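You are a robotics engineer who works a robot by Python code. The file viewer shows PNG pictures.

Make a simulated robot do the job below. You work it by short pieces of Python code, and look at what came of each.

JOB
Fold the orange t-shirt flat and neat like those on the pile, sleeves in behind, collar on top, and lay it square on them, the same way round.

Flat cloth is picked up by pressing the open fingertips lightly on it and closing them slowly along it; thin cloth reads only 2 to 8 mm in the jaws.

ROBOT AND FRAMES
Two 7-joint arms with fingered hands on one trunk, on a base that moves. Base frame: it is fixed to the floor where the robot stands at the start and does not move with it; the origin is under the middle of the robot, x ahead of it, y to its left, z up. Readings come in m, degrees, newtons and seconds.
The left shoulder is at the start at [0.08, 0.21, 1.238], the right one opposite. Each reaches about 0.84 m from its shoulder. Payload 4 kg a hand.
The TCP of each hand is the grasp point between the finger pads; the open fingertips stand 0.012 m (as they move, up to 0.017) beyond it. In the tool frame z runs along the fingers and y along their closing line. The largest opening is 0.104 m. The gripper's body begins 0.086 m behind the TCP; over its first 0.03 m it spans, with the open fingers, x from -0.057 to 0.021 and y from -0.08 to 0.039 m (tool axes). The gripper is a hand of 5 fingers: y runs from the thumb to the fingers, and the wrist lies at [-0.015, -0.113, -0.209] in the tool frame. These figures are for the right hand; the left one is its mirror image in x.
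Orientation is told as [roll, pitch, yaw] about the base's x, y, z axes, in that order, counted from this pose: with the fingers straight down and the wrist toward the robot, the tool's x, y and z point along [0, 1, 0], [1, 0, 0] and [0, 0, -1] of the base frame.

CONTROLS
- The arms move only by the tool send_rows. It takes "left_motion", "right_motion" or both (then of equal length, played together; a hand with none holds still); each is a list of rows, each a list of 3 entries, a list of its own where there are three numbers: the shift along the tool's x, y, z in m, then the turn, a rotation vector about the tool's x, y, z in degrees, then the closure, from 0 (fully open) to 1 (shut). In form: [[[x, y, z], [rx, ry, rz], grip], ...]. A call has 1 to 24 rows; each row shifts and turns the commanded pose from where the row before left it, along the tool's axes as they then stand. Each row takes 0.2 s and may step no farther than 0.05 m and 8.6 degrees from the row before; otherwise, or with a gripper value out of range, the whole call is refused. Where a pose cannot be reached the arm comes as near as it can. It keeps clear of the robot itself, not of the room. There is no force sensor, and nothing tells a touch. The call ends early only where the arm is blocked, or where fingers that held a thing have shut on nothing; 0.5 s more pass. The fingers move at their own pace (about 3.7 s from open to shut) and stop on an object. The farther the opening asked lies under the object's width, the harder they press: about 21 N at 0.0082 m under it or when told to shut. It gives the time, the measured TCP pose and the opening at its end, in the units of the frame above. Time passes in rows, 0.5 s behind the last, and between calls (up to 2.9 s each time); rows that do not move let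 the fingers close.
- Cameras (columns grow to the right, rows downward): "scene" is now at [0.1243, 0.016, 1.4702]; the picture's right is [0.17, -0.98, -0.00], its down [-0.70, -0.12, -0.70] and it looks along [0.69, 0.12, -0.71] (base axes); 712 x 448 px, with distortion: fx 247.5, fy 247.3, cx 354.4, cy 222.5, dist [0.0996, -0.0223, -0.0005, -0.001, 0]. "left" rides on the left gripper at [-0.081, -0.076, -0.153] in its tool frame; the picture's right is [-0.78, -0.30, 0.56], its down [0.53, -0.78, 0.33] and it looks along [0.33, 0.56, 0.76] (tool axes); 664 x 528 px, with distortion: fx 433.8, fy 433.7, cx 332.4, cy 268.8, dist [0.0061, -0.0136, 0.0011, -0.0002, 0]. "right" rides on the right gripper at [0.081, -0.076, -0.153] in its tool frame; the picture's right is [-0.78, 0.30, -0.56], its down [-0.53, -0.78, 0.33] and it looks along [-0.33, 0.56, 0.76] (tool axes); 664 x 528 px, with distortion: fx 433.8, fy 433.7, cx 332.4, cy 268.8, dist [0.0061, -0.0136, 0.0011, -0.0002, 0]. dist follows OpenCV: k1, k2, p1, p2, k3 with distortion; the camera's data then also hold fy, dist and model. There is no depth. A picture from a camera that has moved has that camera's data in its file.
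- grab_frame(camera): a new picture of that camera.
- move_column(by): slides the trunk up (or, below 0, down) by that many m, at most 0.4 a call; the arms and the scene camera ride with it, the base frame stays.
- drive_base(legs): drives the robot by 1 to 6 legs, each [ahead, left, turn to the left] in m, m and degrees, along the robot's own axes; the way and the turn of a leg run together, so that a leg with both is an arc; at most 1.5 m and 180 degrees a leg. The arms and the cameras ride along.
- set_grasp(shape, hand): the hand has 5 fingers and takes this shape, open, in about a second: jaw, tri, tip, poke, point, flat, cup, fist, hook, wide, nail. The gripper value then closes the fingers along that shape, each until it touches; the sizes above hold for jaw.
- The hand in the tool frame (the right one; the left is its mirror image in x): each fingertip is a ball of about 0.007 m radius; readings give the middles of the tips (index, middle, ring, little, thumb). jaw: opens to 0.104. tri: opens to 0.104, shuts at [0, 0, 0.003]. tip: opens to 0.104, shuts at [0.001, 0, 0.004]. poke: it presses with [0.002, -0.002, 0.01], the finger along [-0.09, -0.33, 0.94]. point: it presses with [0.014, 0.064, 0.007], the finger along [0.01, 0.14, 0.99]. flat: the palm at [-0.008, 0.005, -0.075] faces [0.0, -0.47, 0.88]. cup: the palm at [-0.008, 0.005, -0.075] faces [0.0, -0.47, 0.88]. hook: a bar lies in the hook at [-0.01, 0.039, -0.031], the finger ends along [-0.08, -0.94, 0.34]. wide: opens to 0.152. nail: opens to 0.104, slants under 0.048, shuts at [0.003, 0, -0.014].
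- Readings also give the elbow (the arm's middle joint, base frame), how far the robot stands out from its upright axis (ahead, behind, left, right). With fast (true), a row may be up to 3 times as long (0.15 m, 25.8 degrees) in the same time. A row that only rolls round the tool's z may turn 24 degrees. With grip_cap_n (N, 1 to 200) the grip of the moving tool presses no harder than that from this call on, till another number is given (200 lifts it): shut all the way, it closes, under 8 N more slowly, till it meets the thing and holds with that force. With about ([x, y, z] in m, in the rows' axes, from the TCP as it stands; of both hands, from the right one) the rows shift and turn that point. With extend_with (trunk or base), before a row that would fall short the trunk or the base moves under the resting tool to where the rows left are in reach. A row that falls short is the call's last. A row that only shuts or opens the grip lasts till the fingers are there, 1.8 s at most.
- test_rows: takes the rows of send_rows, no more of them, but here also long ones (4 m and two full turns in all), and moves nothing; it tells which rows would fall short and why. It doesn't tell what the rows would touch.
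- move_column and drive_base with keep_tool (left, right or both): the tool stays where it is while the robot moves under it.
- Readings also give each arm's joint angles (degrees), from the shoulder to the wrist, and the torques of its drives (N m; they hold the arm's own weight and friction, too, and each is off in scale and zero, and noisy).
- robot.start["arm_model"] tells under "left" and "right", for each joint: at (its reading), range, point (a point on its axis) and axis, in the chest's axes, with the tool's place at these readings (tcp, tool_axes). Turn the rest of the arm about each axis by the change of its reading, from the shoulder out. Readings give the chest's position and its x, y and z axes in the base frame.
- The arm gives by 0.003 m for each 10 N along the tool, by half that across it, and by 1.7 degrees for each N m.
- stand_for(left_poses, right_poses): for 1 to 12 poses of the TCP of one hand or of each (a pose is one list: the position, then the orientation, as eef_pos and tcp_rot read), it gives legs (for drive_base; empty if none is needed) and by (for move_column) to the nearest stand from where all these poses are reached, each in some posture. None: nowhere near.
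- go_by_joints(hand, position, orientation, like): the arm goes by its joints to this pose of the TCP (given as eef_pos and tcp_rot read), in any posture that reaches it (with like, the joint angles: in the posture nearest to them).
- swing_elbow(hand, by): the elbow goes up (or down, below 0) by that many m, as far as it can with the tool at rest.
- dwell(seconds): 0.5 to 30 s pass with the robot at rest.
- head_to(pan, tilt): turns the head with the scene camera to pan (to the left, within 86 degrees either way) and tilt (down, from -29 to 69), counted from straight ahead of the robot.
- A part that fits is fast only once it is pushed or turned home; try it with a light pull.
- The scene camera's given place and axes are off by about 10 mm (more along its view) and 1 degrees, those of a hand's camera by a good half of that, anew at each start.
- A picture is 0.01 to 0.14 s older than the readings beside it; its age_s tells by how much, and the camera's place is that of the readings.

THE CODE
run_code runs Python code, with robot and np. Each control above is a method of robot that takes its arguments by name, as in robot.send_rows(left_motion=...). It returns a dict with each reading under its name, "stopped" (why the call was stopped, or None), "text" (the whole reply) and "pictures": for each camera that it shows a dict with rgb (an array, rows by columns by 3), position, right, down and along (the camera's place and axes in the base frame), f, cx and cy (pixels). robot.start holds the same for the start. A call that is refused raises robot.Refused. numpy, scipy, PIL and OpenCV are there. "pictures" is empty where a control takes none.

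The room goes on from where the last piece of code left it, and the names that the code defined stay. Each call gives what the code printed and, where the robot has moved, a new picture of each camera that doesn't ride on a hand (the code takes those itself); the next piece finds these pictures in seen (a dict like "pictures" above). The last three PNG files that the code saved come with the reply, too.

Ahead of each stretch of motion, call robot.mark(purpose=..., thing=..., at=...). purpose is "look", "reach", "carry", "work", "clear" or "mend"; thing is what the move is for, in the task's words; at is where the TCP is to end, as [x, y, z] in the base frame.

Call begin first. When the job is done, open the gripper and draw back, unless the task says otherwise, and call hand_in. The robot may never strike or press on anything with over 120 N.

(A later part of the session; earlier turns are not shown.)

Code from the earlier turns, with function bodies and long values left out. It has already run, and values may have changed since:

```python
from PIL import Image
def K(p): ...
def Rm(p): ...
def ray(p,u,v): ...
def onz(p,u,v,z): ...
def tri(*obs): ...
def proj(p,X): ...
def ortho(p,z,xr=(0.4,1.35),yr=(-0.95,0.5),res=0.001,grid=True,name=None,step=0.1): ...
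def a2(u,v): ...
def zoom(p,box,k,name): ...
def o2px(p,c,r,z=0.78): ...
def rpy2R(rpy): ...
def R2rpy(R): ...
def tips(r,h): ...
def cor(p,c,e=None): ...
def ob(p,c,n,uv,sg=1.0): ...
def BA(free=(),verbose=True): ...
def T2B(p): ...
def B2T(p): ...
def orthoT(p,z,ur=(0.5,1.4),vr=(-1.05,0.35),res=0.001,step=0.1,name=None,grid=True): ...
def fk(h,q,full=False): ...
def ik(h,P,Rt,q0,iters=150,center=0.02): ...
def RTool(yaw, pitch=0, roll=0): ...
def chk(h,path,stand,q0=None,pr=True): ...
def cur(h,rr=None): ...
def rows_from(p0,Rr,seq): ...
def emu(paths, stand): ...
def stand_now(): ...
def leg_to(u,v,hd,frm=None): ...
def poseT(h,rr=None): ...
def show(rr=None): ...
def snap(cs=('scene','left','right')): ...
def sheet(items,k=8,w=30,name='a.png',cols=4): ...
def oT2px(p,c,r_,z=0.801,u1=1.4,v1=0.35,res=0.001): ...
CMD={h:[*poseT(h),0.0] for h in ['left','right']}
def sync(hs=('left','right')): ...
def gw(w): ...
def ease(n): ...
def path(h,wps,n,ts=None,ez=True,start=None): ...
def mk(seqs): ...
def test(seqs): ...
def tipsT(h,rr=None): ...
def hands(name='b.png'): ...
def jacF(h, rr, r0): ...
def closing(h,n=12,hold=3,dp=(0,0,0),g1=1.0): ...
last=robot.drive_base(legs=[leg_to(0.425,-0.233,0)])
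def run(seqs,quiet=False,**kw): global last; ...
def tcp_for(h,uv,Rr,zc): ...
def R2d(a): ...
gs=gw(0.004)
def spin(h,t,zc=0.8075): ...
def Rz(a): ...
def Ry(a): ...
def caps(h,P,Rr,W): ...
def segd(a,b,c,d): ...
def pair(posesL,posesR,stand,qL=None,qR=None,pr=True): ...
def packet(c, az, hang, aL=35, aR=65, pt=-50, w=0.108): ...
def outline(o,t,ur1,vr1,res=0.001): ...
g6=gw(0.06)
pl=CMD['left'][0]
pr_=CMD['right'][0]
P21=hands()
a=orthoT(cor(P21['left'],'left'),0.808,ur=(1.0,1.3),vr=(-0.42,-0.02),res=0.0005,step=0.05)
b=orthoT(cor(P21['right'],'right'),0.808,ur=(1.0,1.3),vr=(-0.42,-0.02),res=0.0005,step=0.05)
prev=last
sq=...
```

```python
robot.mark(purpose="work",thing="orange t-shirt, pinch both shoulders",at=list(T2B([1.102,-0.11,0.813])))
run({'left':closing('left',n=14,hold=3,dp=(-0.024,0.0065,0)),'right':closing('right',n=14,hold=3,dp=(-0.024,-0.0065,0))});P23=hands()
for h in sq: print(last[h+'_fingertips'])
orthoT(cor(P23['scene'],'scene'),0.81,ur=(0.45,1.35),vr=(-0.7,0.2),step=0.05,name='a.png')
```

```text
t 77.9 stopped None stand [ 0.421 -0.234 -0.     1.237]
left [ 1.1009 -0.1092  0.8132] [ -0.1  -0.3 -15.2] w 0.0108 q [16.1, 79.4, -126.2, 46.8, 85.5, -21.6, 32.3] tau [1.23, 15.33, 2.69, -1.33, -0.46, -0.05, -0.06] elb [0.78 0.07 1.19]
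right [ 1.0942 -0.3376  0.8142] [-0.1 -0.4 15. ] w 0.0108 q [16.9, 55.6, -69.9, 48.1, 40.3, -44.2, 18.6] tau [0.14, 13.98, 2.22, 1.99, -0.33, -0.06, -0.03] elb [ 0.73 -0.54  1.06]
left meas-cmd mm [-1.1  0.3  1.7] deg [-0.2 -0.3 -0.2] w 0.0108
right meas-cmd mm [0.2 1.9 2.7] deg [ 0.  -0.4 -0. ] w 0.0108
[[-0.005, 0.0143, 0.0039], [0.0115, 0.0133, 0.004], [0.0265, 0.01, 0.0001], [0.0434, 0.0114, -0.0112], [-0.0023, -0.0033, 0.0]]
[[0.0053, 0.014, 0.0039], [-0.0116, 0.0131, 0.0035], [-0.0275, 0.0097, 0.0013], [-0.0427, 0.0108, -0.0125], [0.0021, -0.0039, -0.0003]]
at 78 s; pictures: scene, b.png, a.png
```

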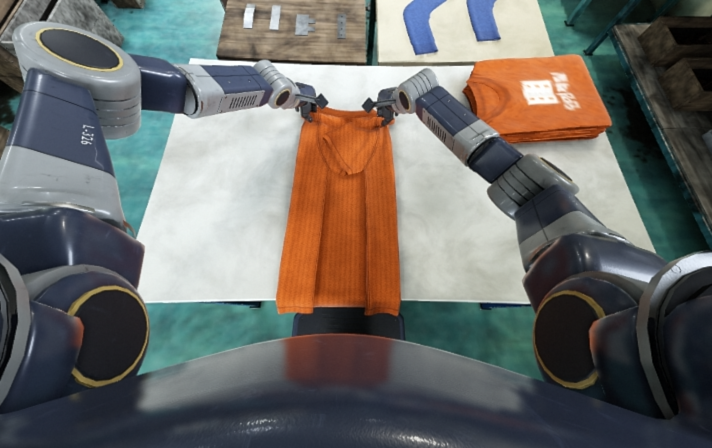

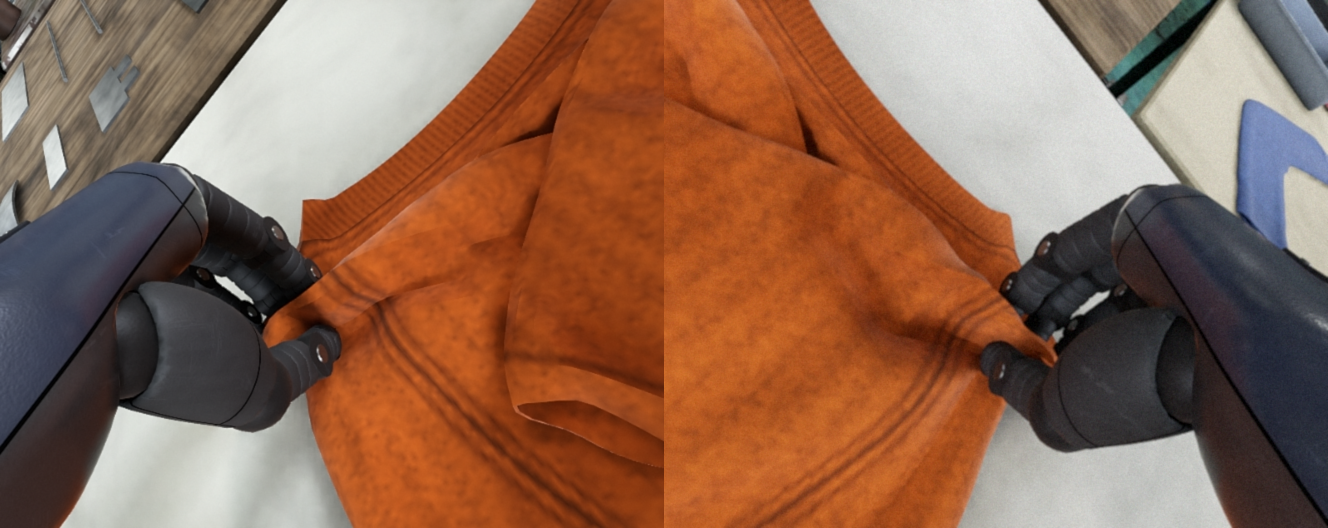

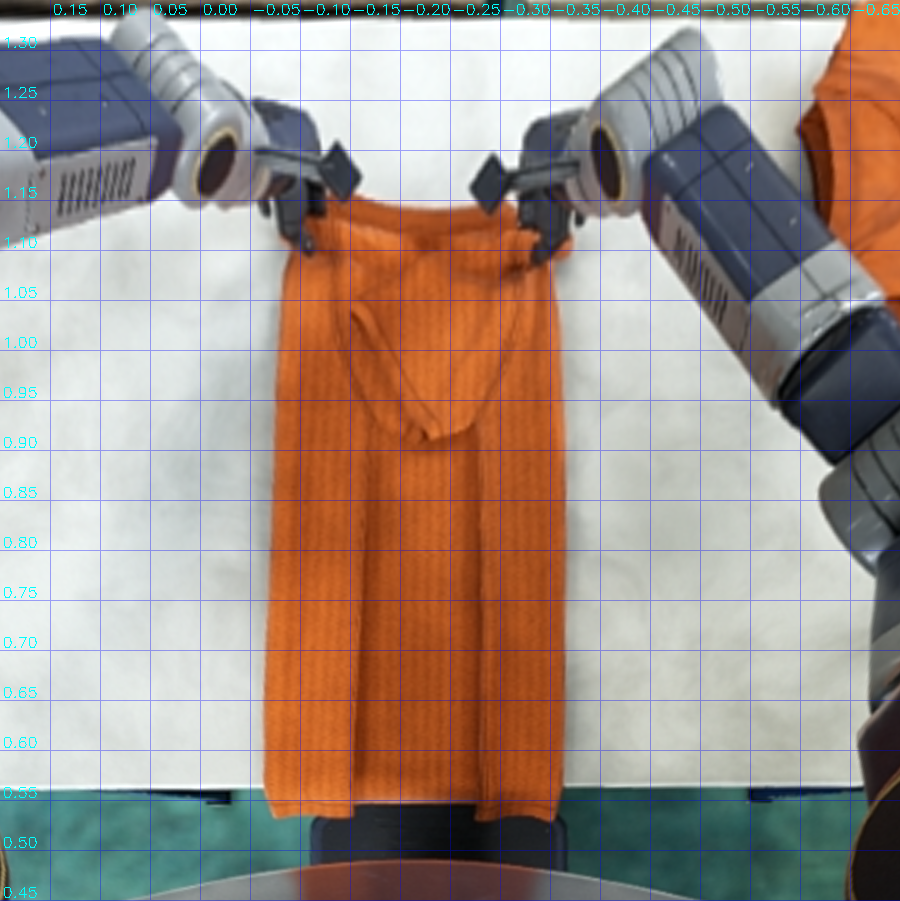

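```python
sq={'left':path('left',[([1.085,-0.109,0.85],RTool(-15,-8),1),([1.02,-0.108,0.92],RTool(-15,-28),1)],10),
    'right':path('right',[([1.080,-0.337,0.85],RTool(15,-8),1),([1.016,-0.334,0.92],RTool(15,-28),1)],10)}
if test(sq):
    robot.mark(purpose="work",thing="orange t-shirt, fold the collar half over onto the hem half",at=list(T2B([0.605,-0.105,0.85])))
    run(sq);P24=hands()
t=emu({'left':[([0.66,-0.108,0.92],RTool(-15,-28)),([0.605,-0.105,0.85],RTool(-15,-55))],'right':[([0.66,-0.334,0.92],RTool(15,-28)),([0.605,-0.33,0.85],RTool(15,-55))]},(0.06,-0.234,0,1.237));print(t['text'][:300])
```

```text
left_motion 10 max step 0.0192 4.03
right_motion 10 max step 0.019 4.01
every row is in reach

t 80.5 stopped None stand [ 0.421 -0.234 -0.     1.237]
left [ 1.0184 -0.1076  0.9209] [  0.  -27.9 -14.7] w 0.0067 q [51.4, 64.3, -107.4, 95.5, -3.6, -36.7, 78.1] tau [0.34, 11.25, 5.73, 3.42, -0.91, 0.16, -0.03] elb [0.66 0.2  1.11]
right [ 1.0158 -0.3325  0.9206] [ -0.1 -28.2  14.8] w 0.0092 q [47.8, 33.0, -79.4, 95.1, 2.5, -40.4, 33.1] tau [-0.33, 9.49, 3.56, 4.81, -0.49, 0.58, 0.03] elb [ 0.59 -0.58  0.98]
left meas-cmd mm [-1.6  0.4  0.9] deg [0.  0.1 0.3] w 0.0067
right meas-cmd mm [-0.2  1.5  0.6] deg [-0.  -0.2 -0.2] w 0.0092
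every row is in reach
left fingertips at the last pose, as now bent (base frame): [[0.982, -0.035, 0.858], [0.984, -0.018, 0.858], [0.981, 0.0, 0.855], [0.974, 0.015, 0.863], [0.97, -0.029, 0.848]]
right fingertips at the last pose, as now bent (base frame): [[0.998, -0.241, 0.86], [1.003, -0.259, 0
at 81 s; pictures: scene, b.png
```

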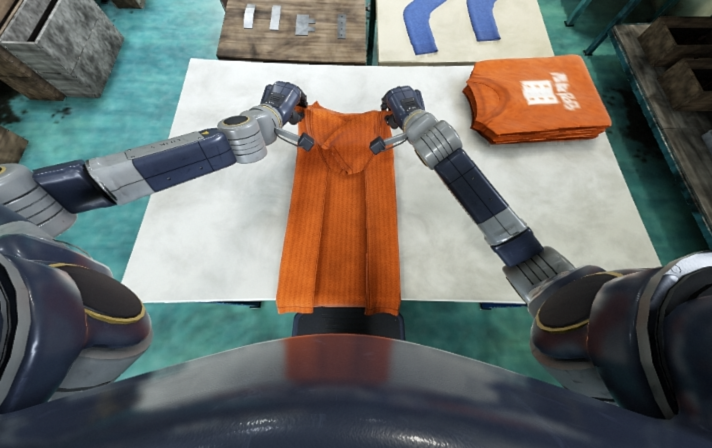

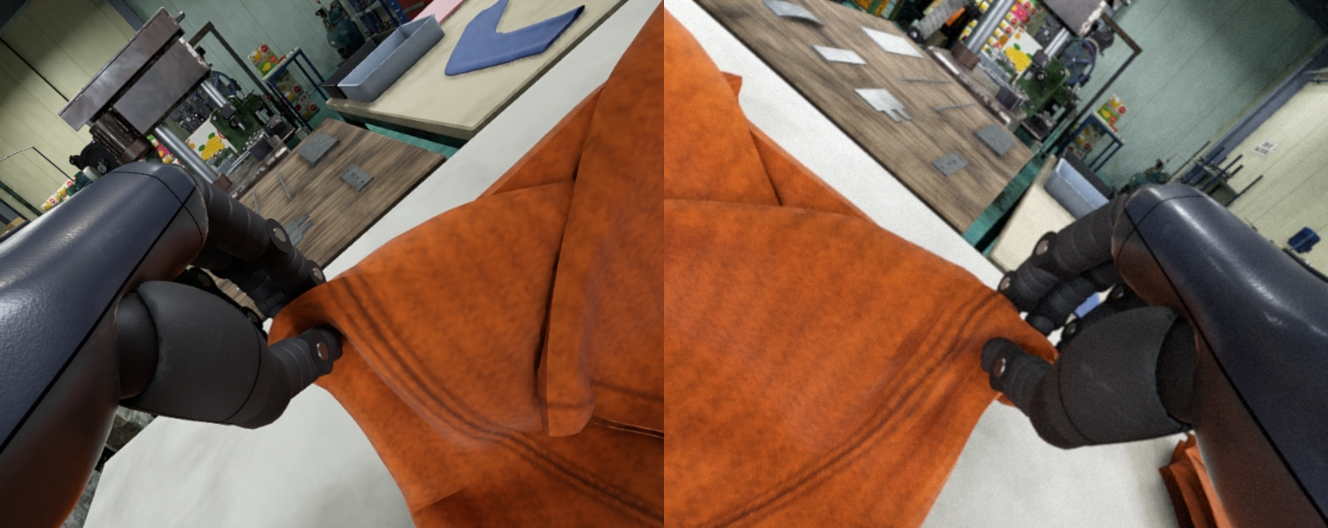

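```python
def drive(legs,**kw):
    global last
    last=robot.drive_base(legs=legs,**kw);show();sync()
drive([[-0.22,0,0]]);P25=hands()
zoom(P25['scene'],(260,70,440,250),5,'a.png')
```

```text
t 83.3 stopped None stand [ 0.204 -0.234 -0.3    1.237]
left [ 0.802  -0.1084  0.9206] [  0.  -27.8 -14.9] w 0.0067 q [51.3, 64.3, -107.4, 95.5, -3.6, -36.7, 78.0] tau [0.1, 10.9, 6.19, 3.18, -0.89, 0.22, 0.09] elb [0.44 0.2  1.11]
right [ 0.7984 -0.3333  0.9206] [ -0.2 -28.1  14.6] w 0.0092 q [47.7, 33.0, -79.3, 95.1, 2.5, -40.5, 33.1] tau [-0.72, 9.46, 3.53, 4.67, -0.52, 0.68, 0.04] elb [ 0.38 -0.58  0.98]
at 83 s; pictures: scene, b.png, a.png
```

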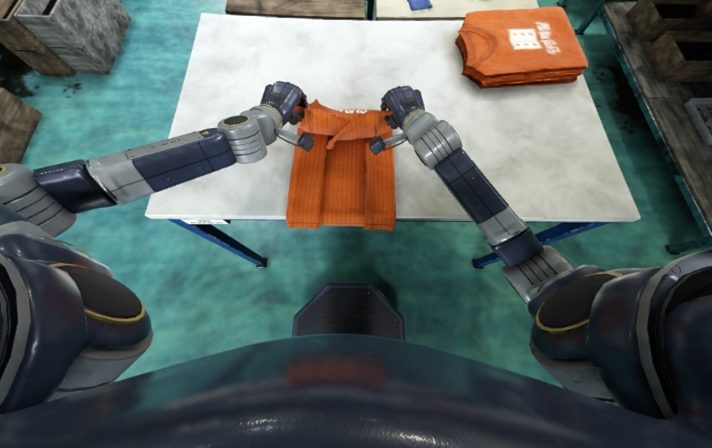

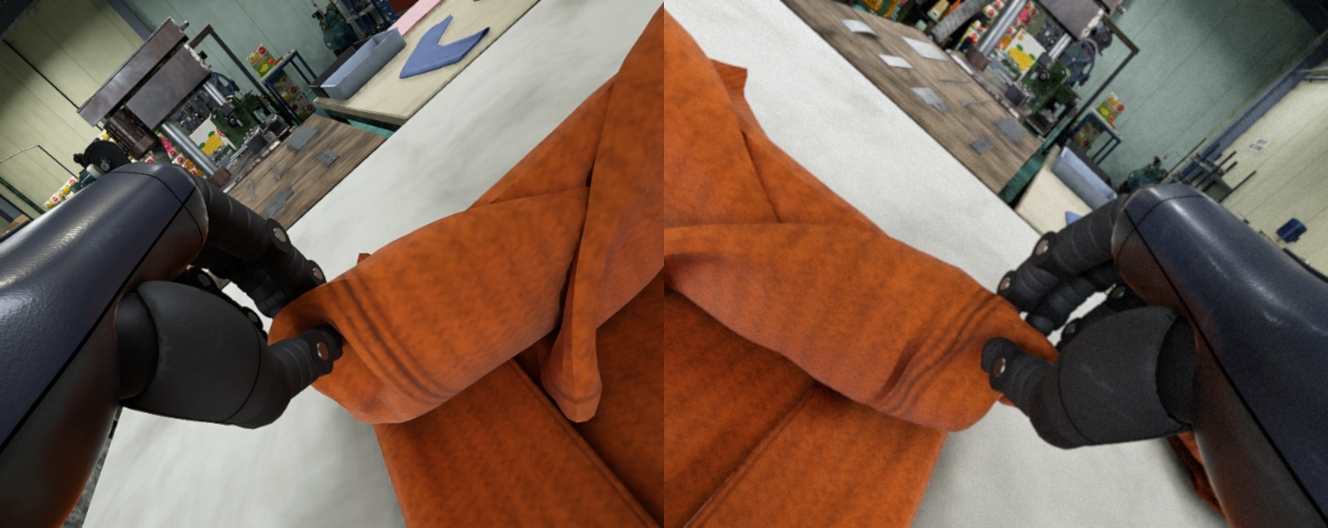

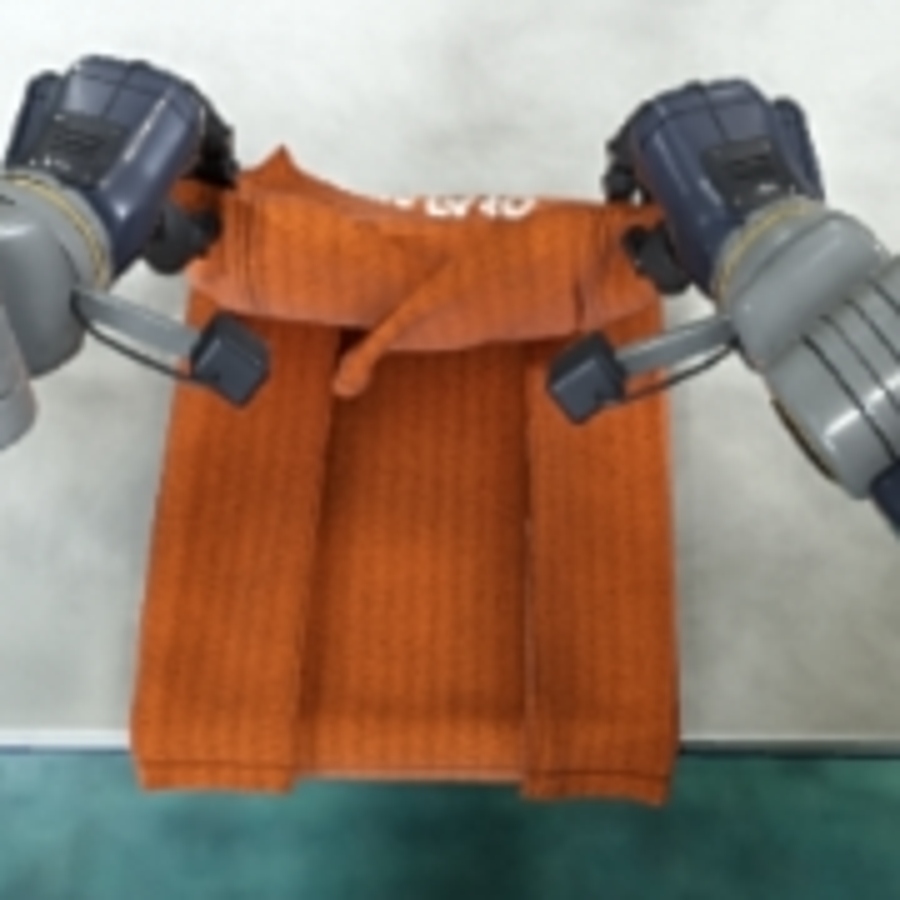

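```python
drive([[-0.135,0,0]]);P26=hands()
zoom(P26['scene'],(260,60,440,220),5,'a.png')
orthoT(cor(P26['scene'],'scene'),0.815,ur=(0.45,1.05),vr=(-0.55,0.1),step=0.05,name='c.png',res=0.0007)
```

```text
t 85.3 stopped None stand [ 0.072 -0.234 -0.3    1.237]
left [ 0.6672 -0.1073  0.9206] [  0.  -27.8 -14.9] w 0.0067 q [51.3, 64.3, -107.4, 95.4, -3.6, -36.7, 78.0] tau [0.19, 10.79, 6.09, 3.46, -0.91, 0.19, 0.11] elb [0.31 0.2  1.11]
right [ 0.6637 -0.3322  0.9206] [ -0.2 -28.1  14.6] w 0.0092 q [47.7, 33.0, -79.3, 95.1, 2.5, -40.5, 33.1] tau [-0.53, 9.43, 3.55, 4.18, -0.56, 0.69, 0.04] elb [ 0.24 -0.58  0.98]
at 87 s; pictures: scene, b.png, a.png, c.png
```

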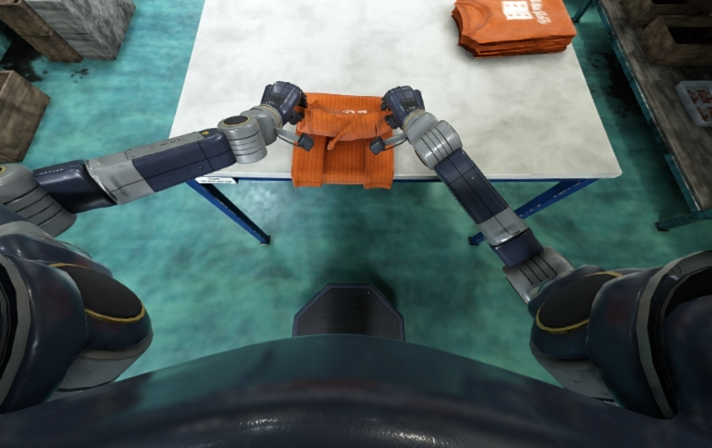

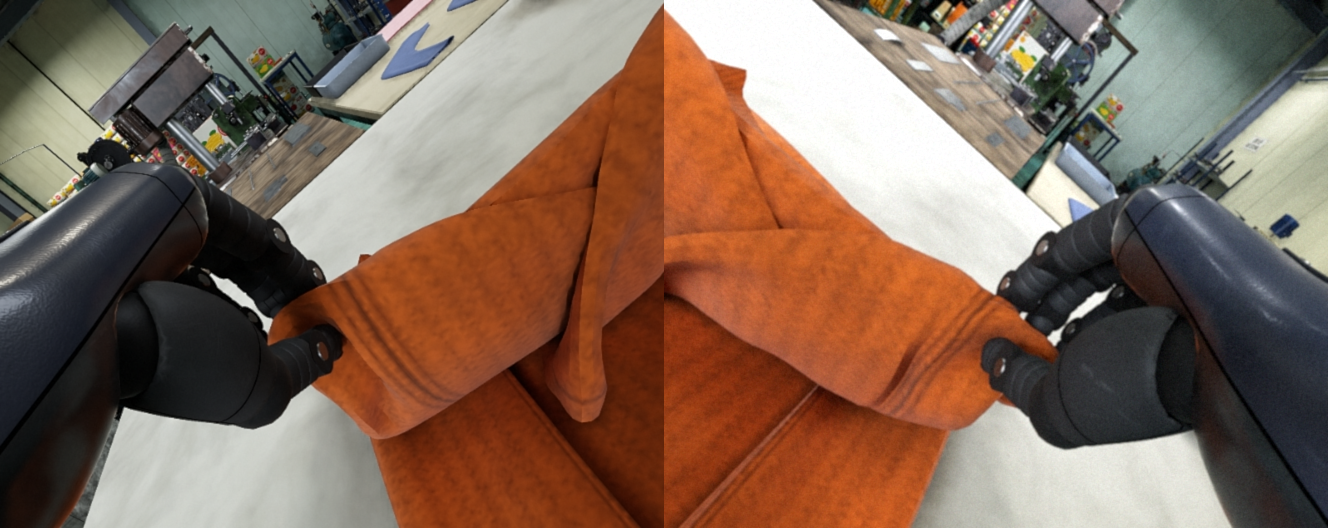

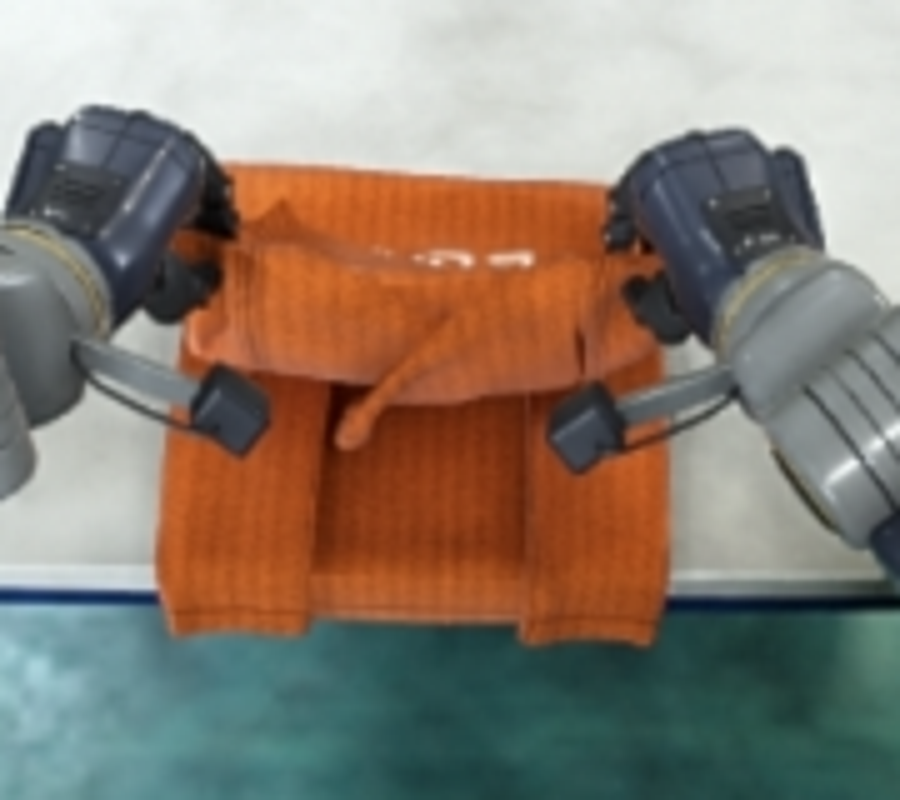

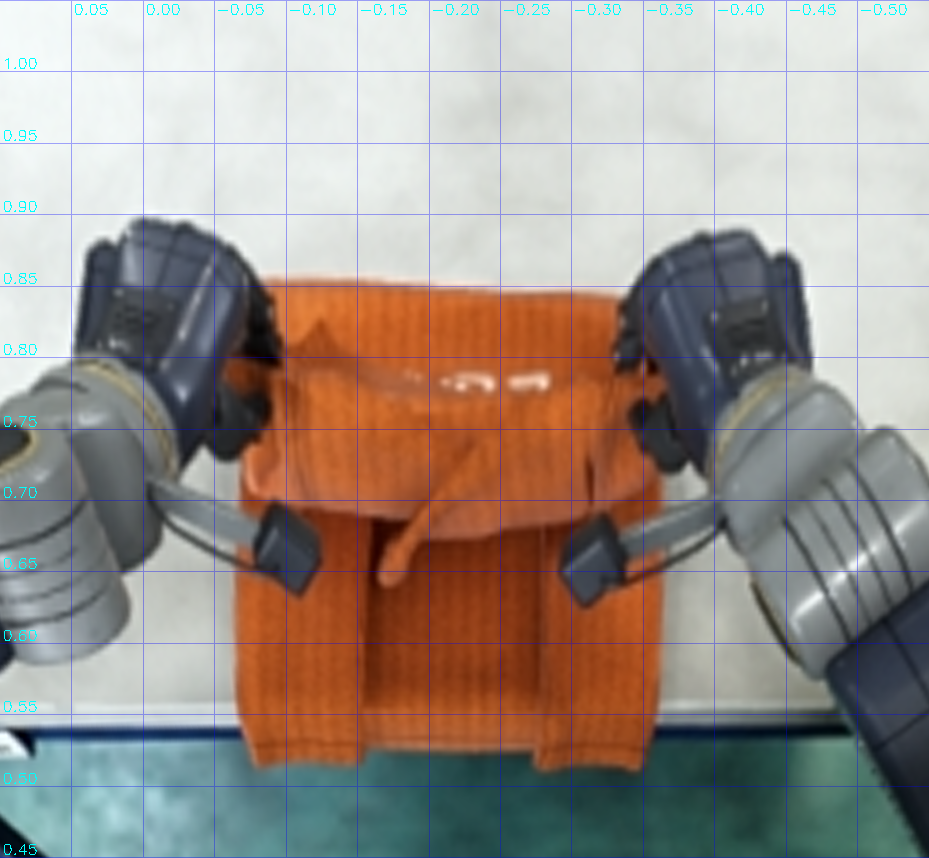

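```python
print(B2T(tri((cor(P26['left'],'left'),583,418),(cor(P26['scene'],'scene'),329.5,148.5))[0]))
sq={'left':path('left',[([0.648,-0.105,0.885],RTool(-15,-38),1),([0.603,-0.102,0.848],RTool(-15,-55),1)],10),
    'right':path('right',[([0.645,-0.331,0.885],RTool(15,-38),1),([0.598,-0.328,0.848],RTool(15,-55),1)],10)}
if test(sq):
    run(sq);P27=hands()
    zoom(P27['scene'],(260,70,440,230),5,'a.png')
    orthoT(cor(P27['scene'],'scene'),0.825,ur=(0.45,1.05),vr=(-0.55,0.1),step=0.05,name='c.png',res=0.0007)
```

```text
[ 0.65591238 -0.17115215  0.79764513]
left_motion 10 max step 0.0136 3.98
right_motion 10 max step 0.0137 3.93
every row is in reach

t 96.3 stopped None stand [ 0.072 -0.235 -0.3    1.237]
left [ 0.6038 -0.1021  0.8473] [  0.3 -55.  -15.3] w 0.0066 q [60.7, -14.7, -45.0, 81.8, 113.0, -34.1, -128.1] tau [0.82, 1.43, -0.66, 6.83, 0.47, -0.83, 0.05] elb [ 0.09 -0.09  0.95]
right [ 0.5978 -0.3284  0.8484] [ -0.1 -54.9  15.1] w 0.0093 q [54.9, -15.9, -47.4, 82.1, 121.5, -28.3, -136.7] tau [-0.29, 1.25, -1.05, 5.8, 0.15, -0.78, 0.09] elb [ 0.08 -0.37  0.95]
left meas-cmd mm [ 0.8 -0.1 -0.7] deg [ 0.2 -0.  -0.1] w 0.0066
right meas-cmd mm [-0.2 -0.4  0.4] deg [-0.1  0.1  0. ] w 0.0093
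at 96 s; pictures: scene, b.png, a.png, c.png
```

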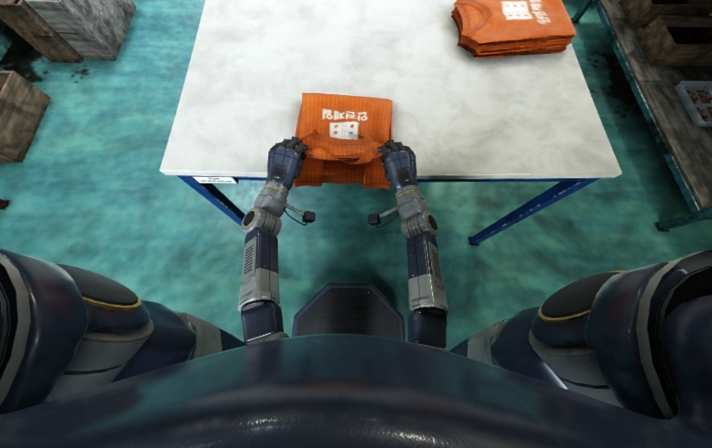

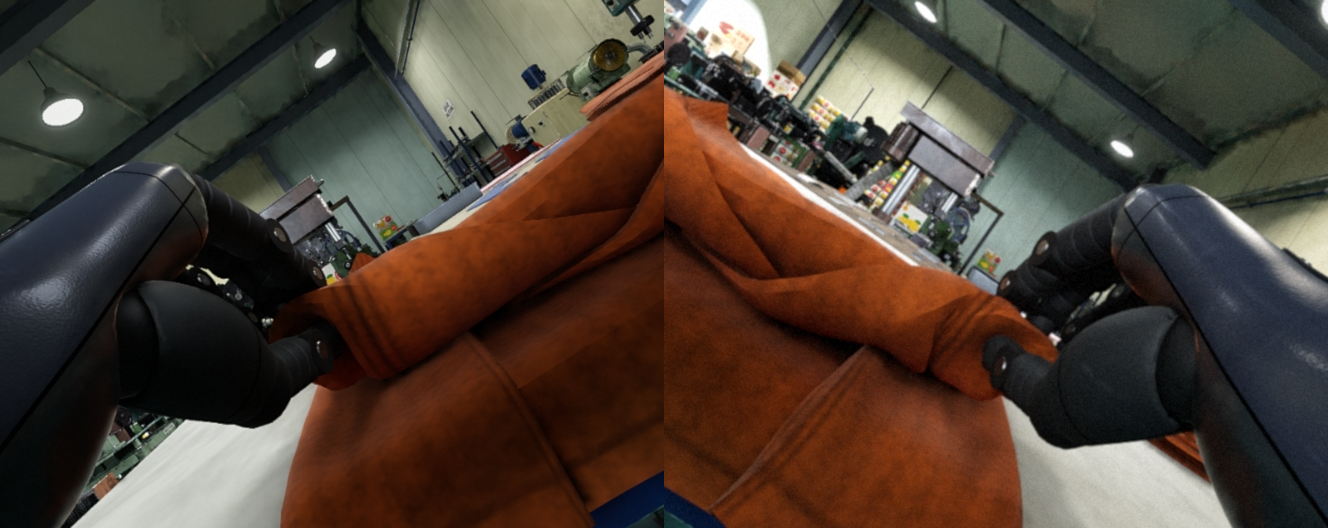

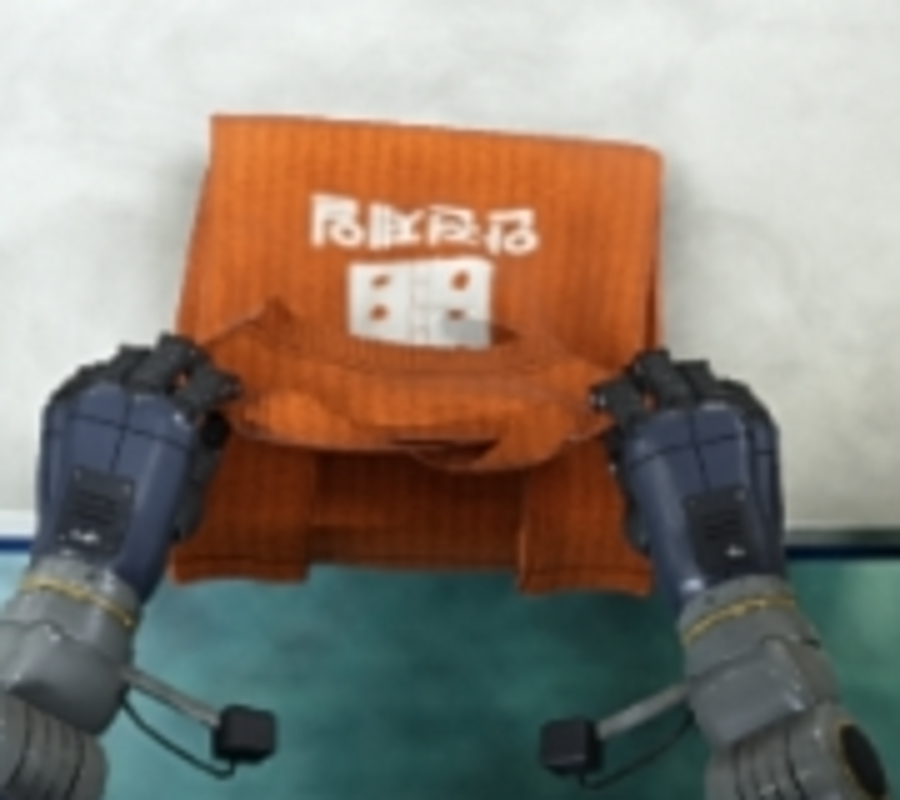

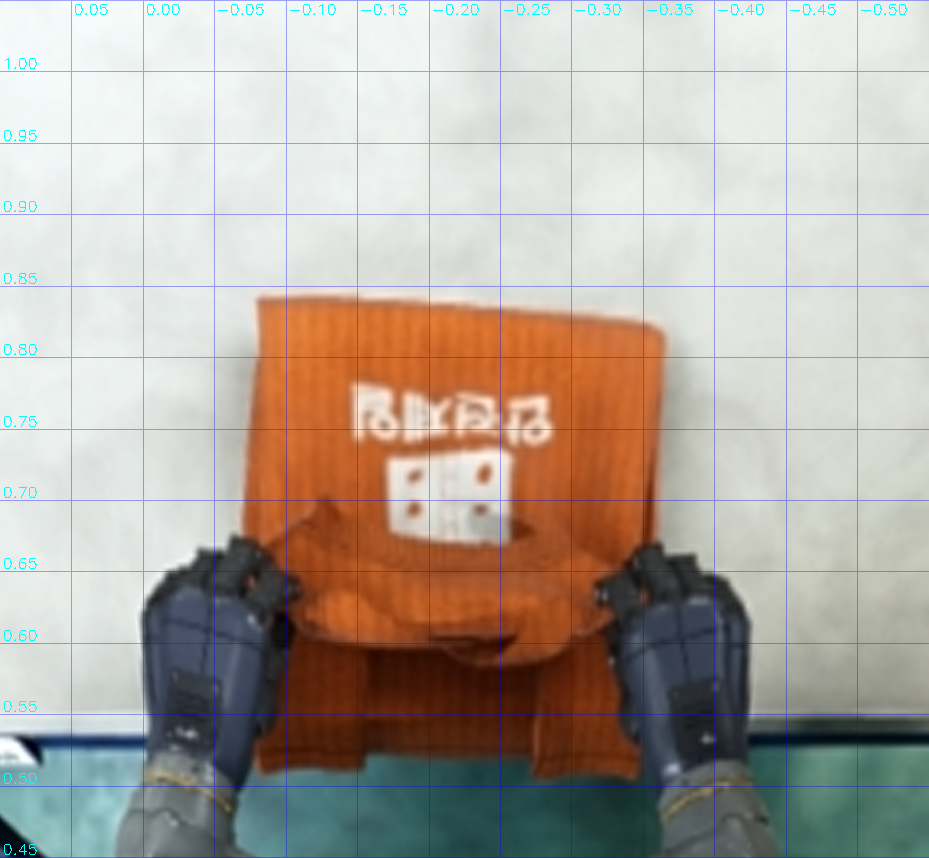

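```python
def by_fingers(h,pf,Rr,w):
    # TCP such that the index/middle tips are at pf
    m=1 if h=='right' else -1
    return np.array(pf)-Rr@np.array([-0.003*m,w/2+0.007,0.004])
def relpath(h,v0,v1,y):
    W=[]
    for pf,pt,w in [([0.618,v0,0.856],-42,0.026),([0.63,v0,0.846],-20,0.036),([0.60,(v0+v1)/2,0.840],-14,0.036),([0.53,v1,0.834],-18,0.036),([0.47,v1,0.832],-32,0.04)]:
        Rr=RTool(y,pt);W.append((by_fingers(h,pf,Rr,w),Rr,gw(w)))
    return path(h,W,22,[0.2,0.42,0.58,0.8,1],ez=False)
sq={'left':relpath('left',-0.106,-0.116,-17),'right':relpath('right',-0.325,-0.316,17)}
test(sq)
r_=pair([x[:2] for x in sq['left'][::3]],[x[:2] for x in sq['right'][::3]],stand_now(),last['left_joint angles'],last['right_joint angles'])
```

```text
left_motion 22 max step 0.0157 4.55
right_motion 22 max step 0.0157 4.55
every row is in reach

L [ 0.6  -0.1   0.85] e0.000 r0.419 [  60.  -14.  -45.   84.  105.  -32. -120.] ez 0.95 | R e0.000 r0.420 [  63.  -18.  -52.   84.  107.  -28. -126.] ez 0.96 | gap 0.102 cam cam
L [ 0.6  -0.1   0.85] e0.000 r0.397 [ 46. -11. -37.  90.  78. -24. -89.] ez 0.95 | R e0.000 r0.400 [ 41. -10. -42.  89.  77. -16. -86.] ez 0.94 | gap 0.105 cam cam
L [ 0.6  -0.1   0.84] e0.000 r0.377 [ 48.  -5. -45.  95.  34. -31. -41.] ez 0.94 | R e0.000 r0.382 [ 56.  -4. -62.  94.  21. -27. -27.] ez 0.94 | gap 0.098 cam cam
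L [ 0.6  -0.1   0.84] e0.000 r0.374 [ 46.   5. -51.  95.  17. -44. -16.] ez 0.94 | R e0.000 r0.379 [ 51.  10. -69.  94.   7. -42.   3.] ez 0.94 | gap 0.085 cam cam
L [ 0.57 -0.11  0.84] e0.000 r0.354 [ 45.   1. -50. 100.  13. -51. -16.] ez 0.94 | R e0.000 r0.360 [ 52.   4. -67.  99.   5. -49.  -1.] ez 0.94 | gap 0.070 cam cam
L [ 0.53 -0.11  0.83] e0.000 r0.326 [ 47. -15. -43. 107.  15. -47. -32.] ez 0.95 | R e0.000 r0.332 [ 54. -17. -55. 105.   7. -45. -26.] ez 0.95 | gap 0.066 cam cam
L [ 0.49 -0.11  0.83] e0.000 r0.308 [ 38. -28. -27. 111.  31. -38. -53.] ez 0.98 | R e0.000 r0.314 [ 38. -29. -35. 109.  21. -33. -44.] ez 0.98 | gap 0.072 cam cam
L [ 0.45 -0.11  0.82] e0.000 r0.316 [ 14. -37.  -8. 109.  71. -22. -84.] ez 1.01 | R e0.000 r0.321 [  5. -35. -13. 108.  52. -10. -62.] ez 1.00 | gap 0.083 cam cam
at 96 s; pictures: scene
```

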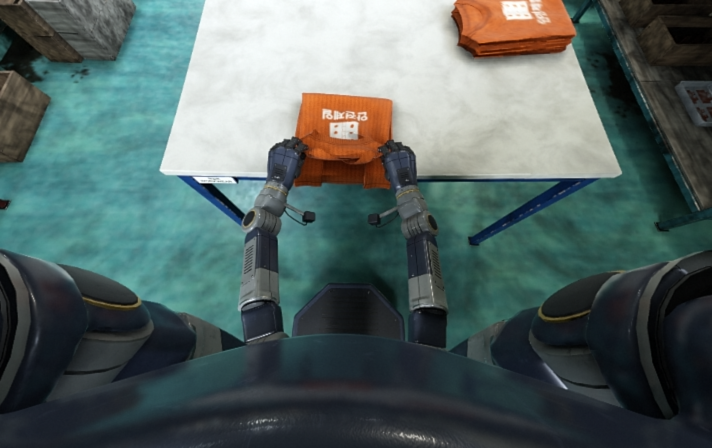

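```python
def relpath(h,v0,v1,y):
    W=[]
    for pf,pt,w in [([0.618,v0,0.856],-42,0.026),([0.632,v0,0.846],-22,0.036),([0.60,(v0+v1)/2,0.840],-15,0.036),([0.545,v1,0.834],-15,0.036),([0.495,v1,0.830],-15,0.036)]:
        Rr=RTool(y,pt);W.append((by_fingers(h,pf,Rr,w),Rr,gw(w)))
    return path(h,W,22,[0.2,0.42,0.6,0.8,1],ez=False)
sq={'left':relpath('left',-0.106,-0.116,-17),'right':relpath('right',-0.325,-0.316,17)}
if test(sq):
    robot.mark(purpose="work",thing="orange t-shirt, let go and smooth the collar end",at=list(T2B(sq['left'][-1][0])))
    run(sq);P28=hands()
    zoom(P28['scene'],(260,70,440,230),5,'a.png')
    orthoT(cor(P28['scene'],'scene'),0.825,ur=(0.4,1.0),vr=(-0.55,0.1),step=0.05,name='c.png',res=0.0007)
```

```text
left_motion 22 max step 0.0135 4.13
right_motion 22 max step 0.0134 4.13
every row is in reach

t 101.8 stopped None stand [ 0.072 -0.235 -0.3    1.237]
left [ 0.4704 -0.1116  0.8267] [  0.  -15.3 -16.9] w 0.0363 q [31.3, -26.2, -25.8, 114.5, 16.8, -44.4, -36.2] tau [0.57, 0.56, -1.07, 6.89, 0.1, 0.66, 0.12] elb [ 0.02 -0.09  0.98]
right [ 0.4703 -0.3207  0.8273] [  0.  -15.2  16.9] w 0.0354 q [32.6, -26.8, -35.1, 113.2, 6.5, -41.9, -27.7] tau [0.11, 1.06, -1.86, 5.67, -0.01, 0.49, 0.11] elb [ 0.02 -0.37  0.98]
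left meas-cmd mm [ 0.3 -0.1 -0.7] deg [-0.1 -0.3  0.1] w 0.0363
right meas-cmd mm [ 0.3 -0.2 -0.1] deg [ 0.1 -0.2 -0.1] w 0.0354
at 102 s; pictures: scene, b.png, a.png, c.png
```

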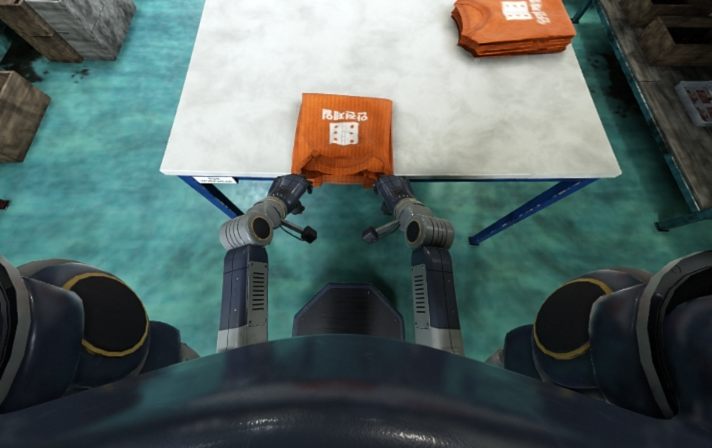

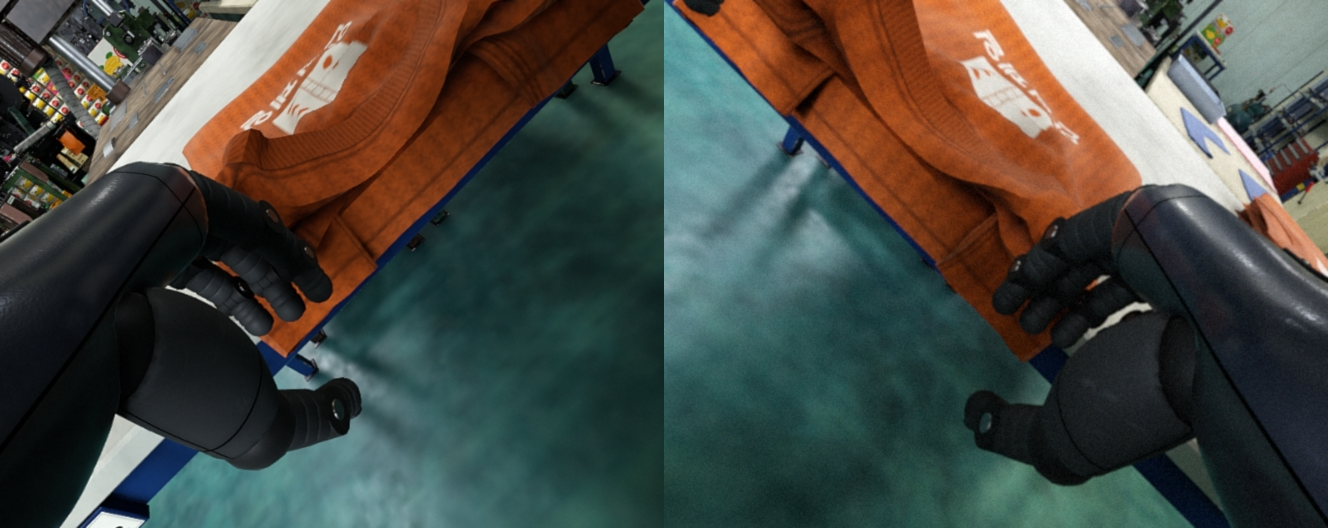

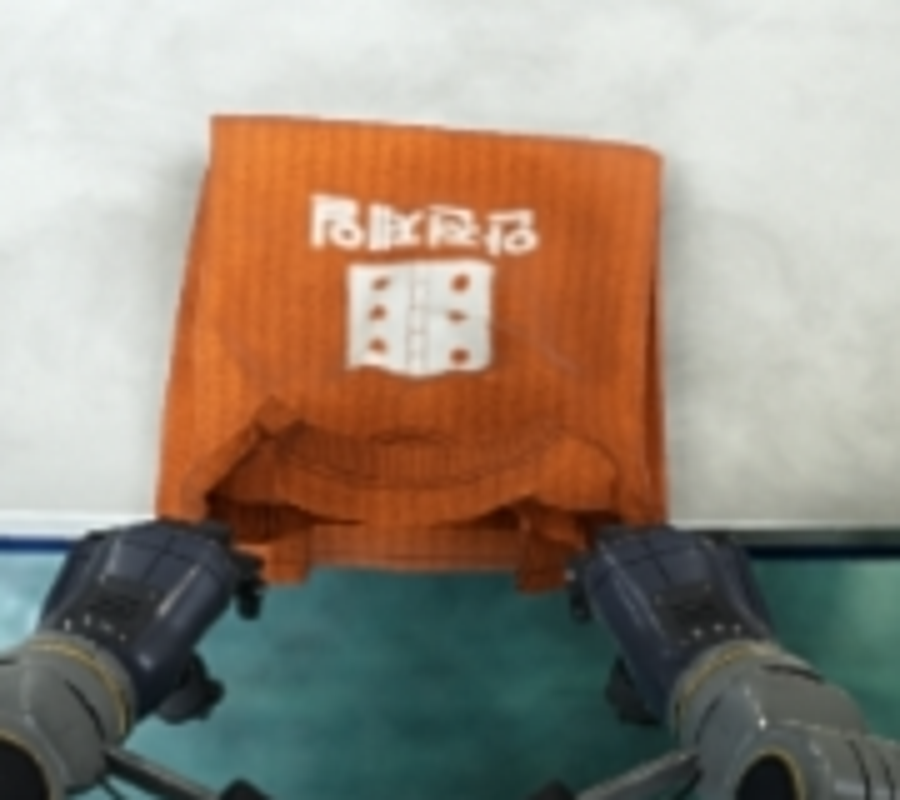

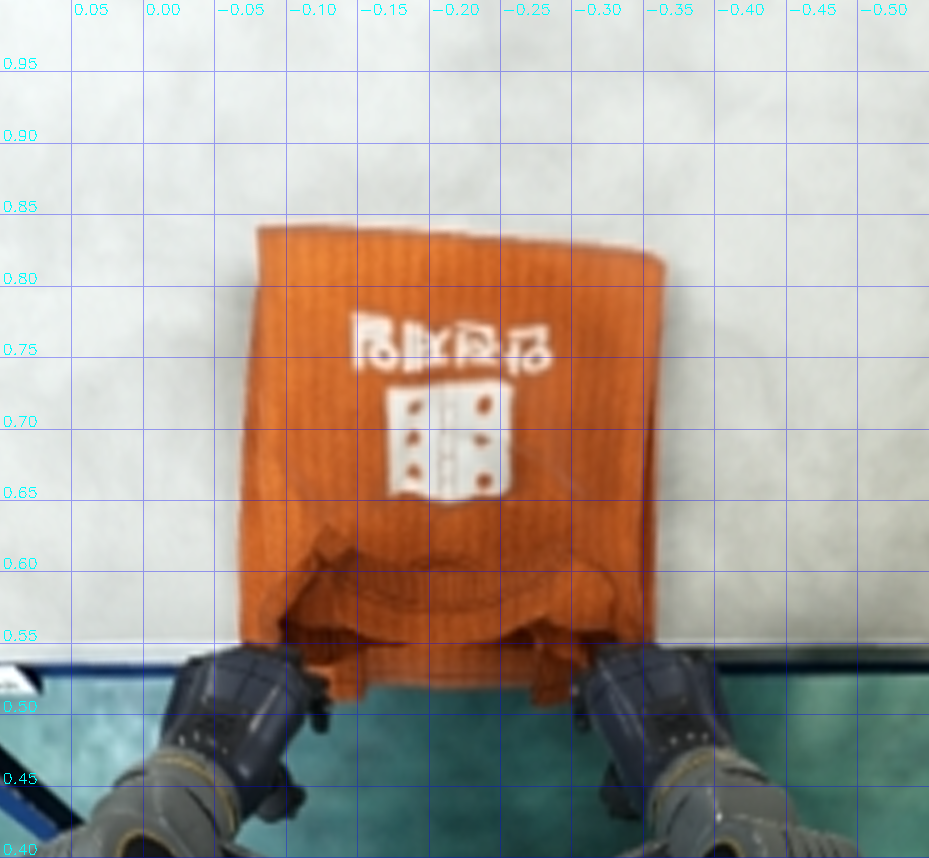

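```python
zoom(P28['left'],(170,0,560,380),4,'a.png');zoom(P28['right'],(100,0,490,380),4,'b.png')
zoom(P28['scene'],(280,135,410,205),12,'c.png')
```

```text
at 102 s; pictures: a.png, b.png, c.png
```

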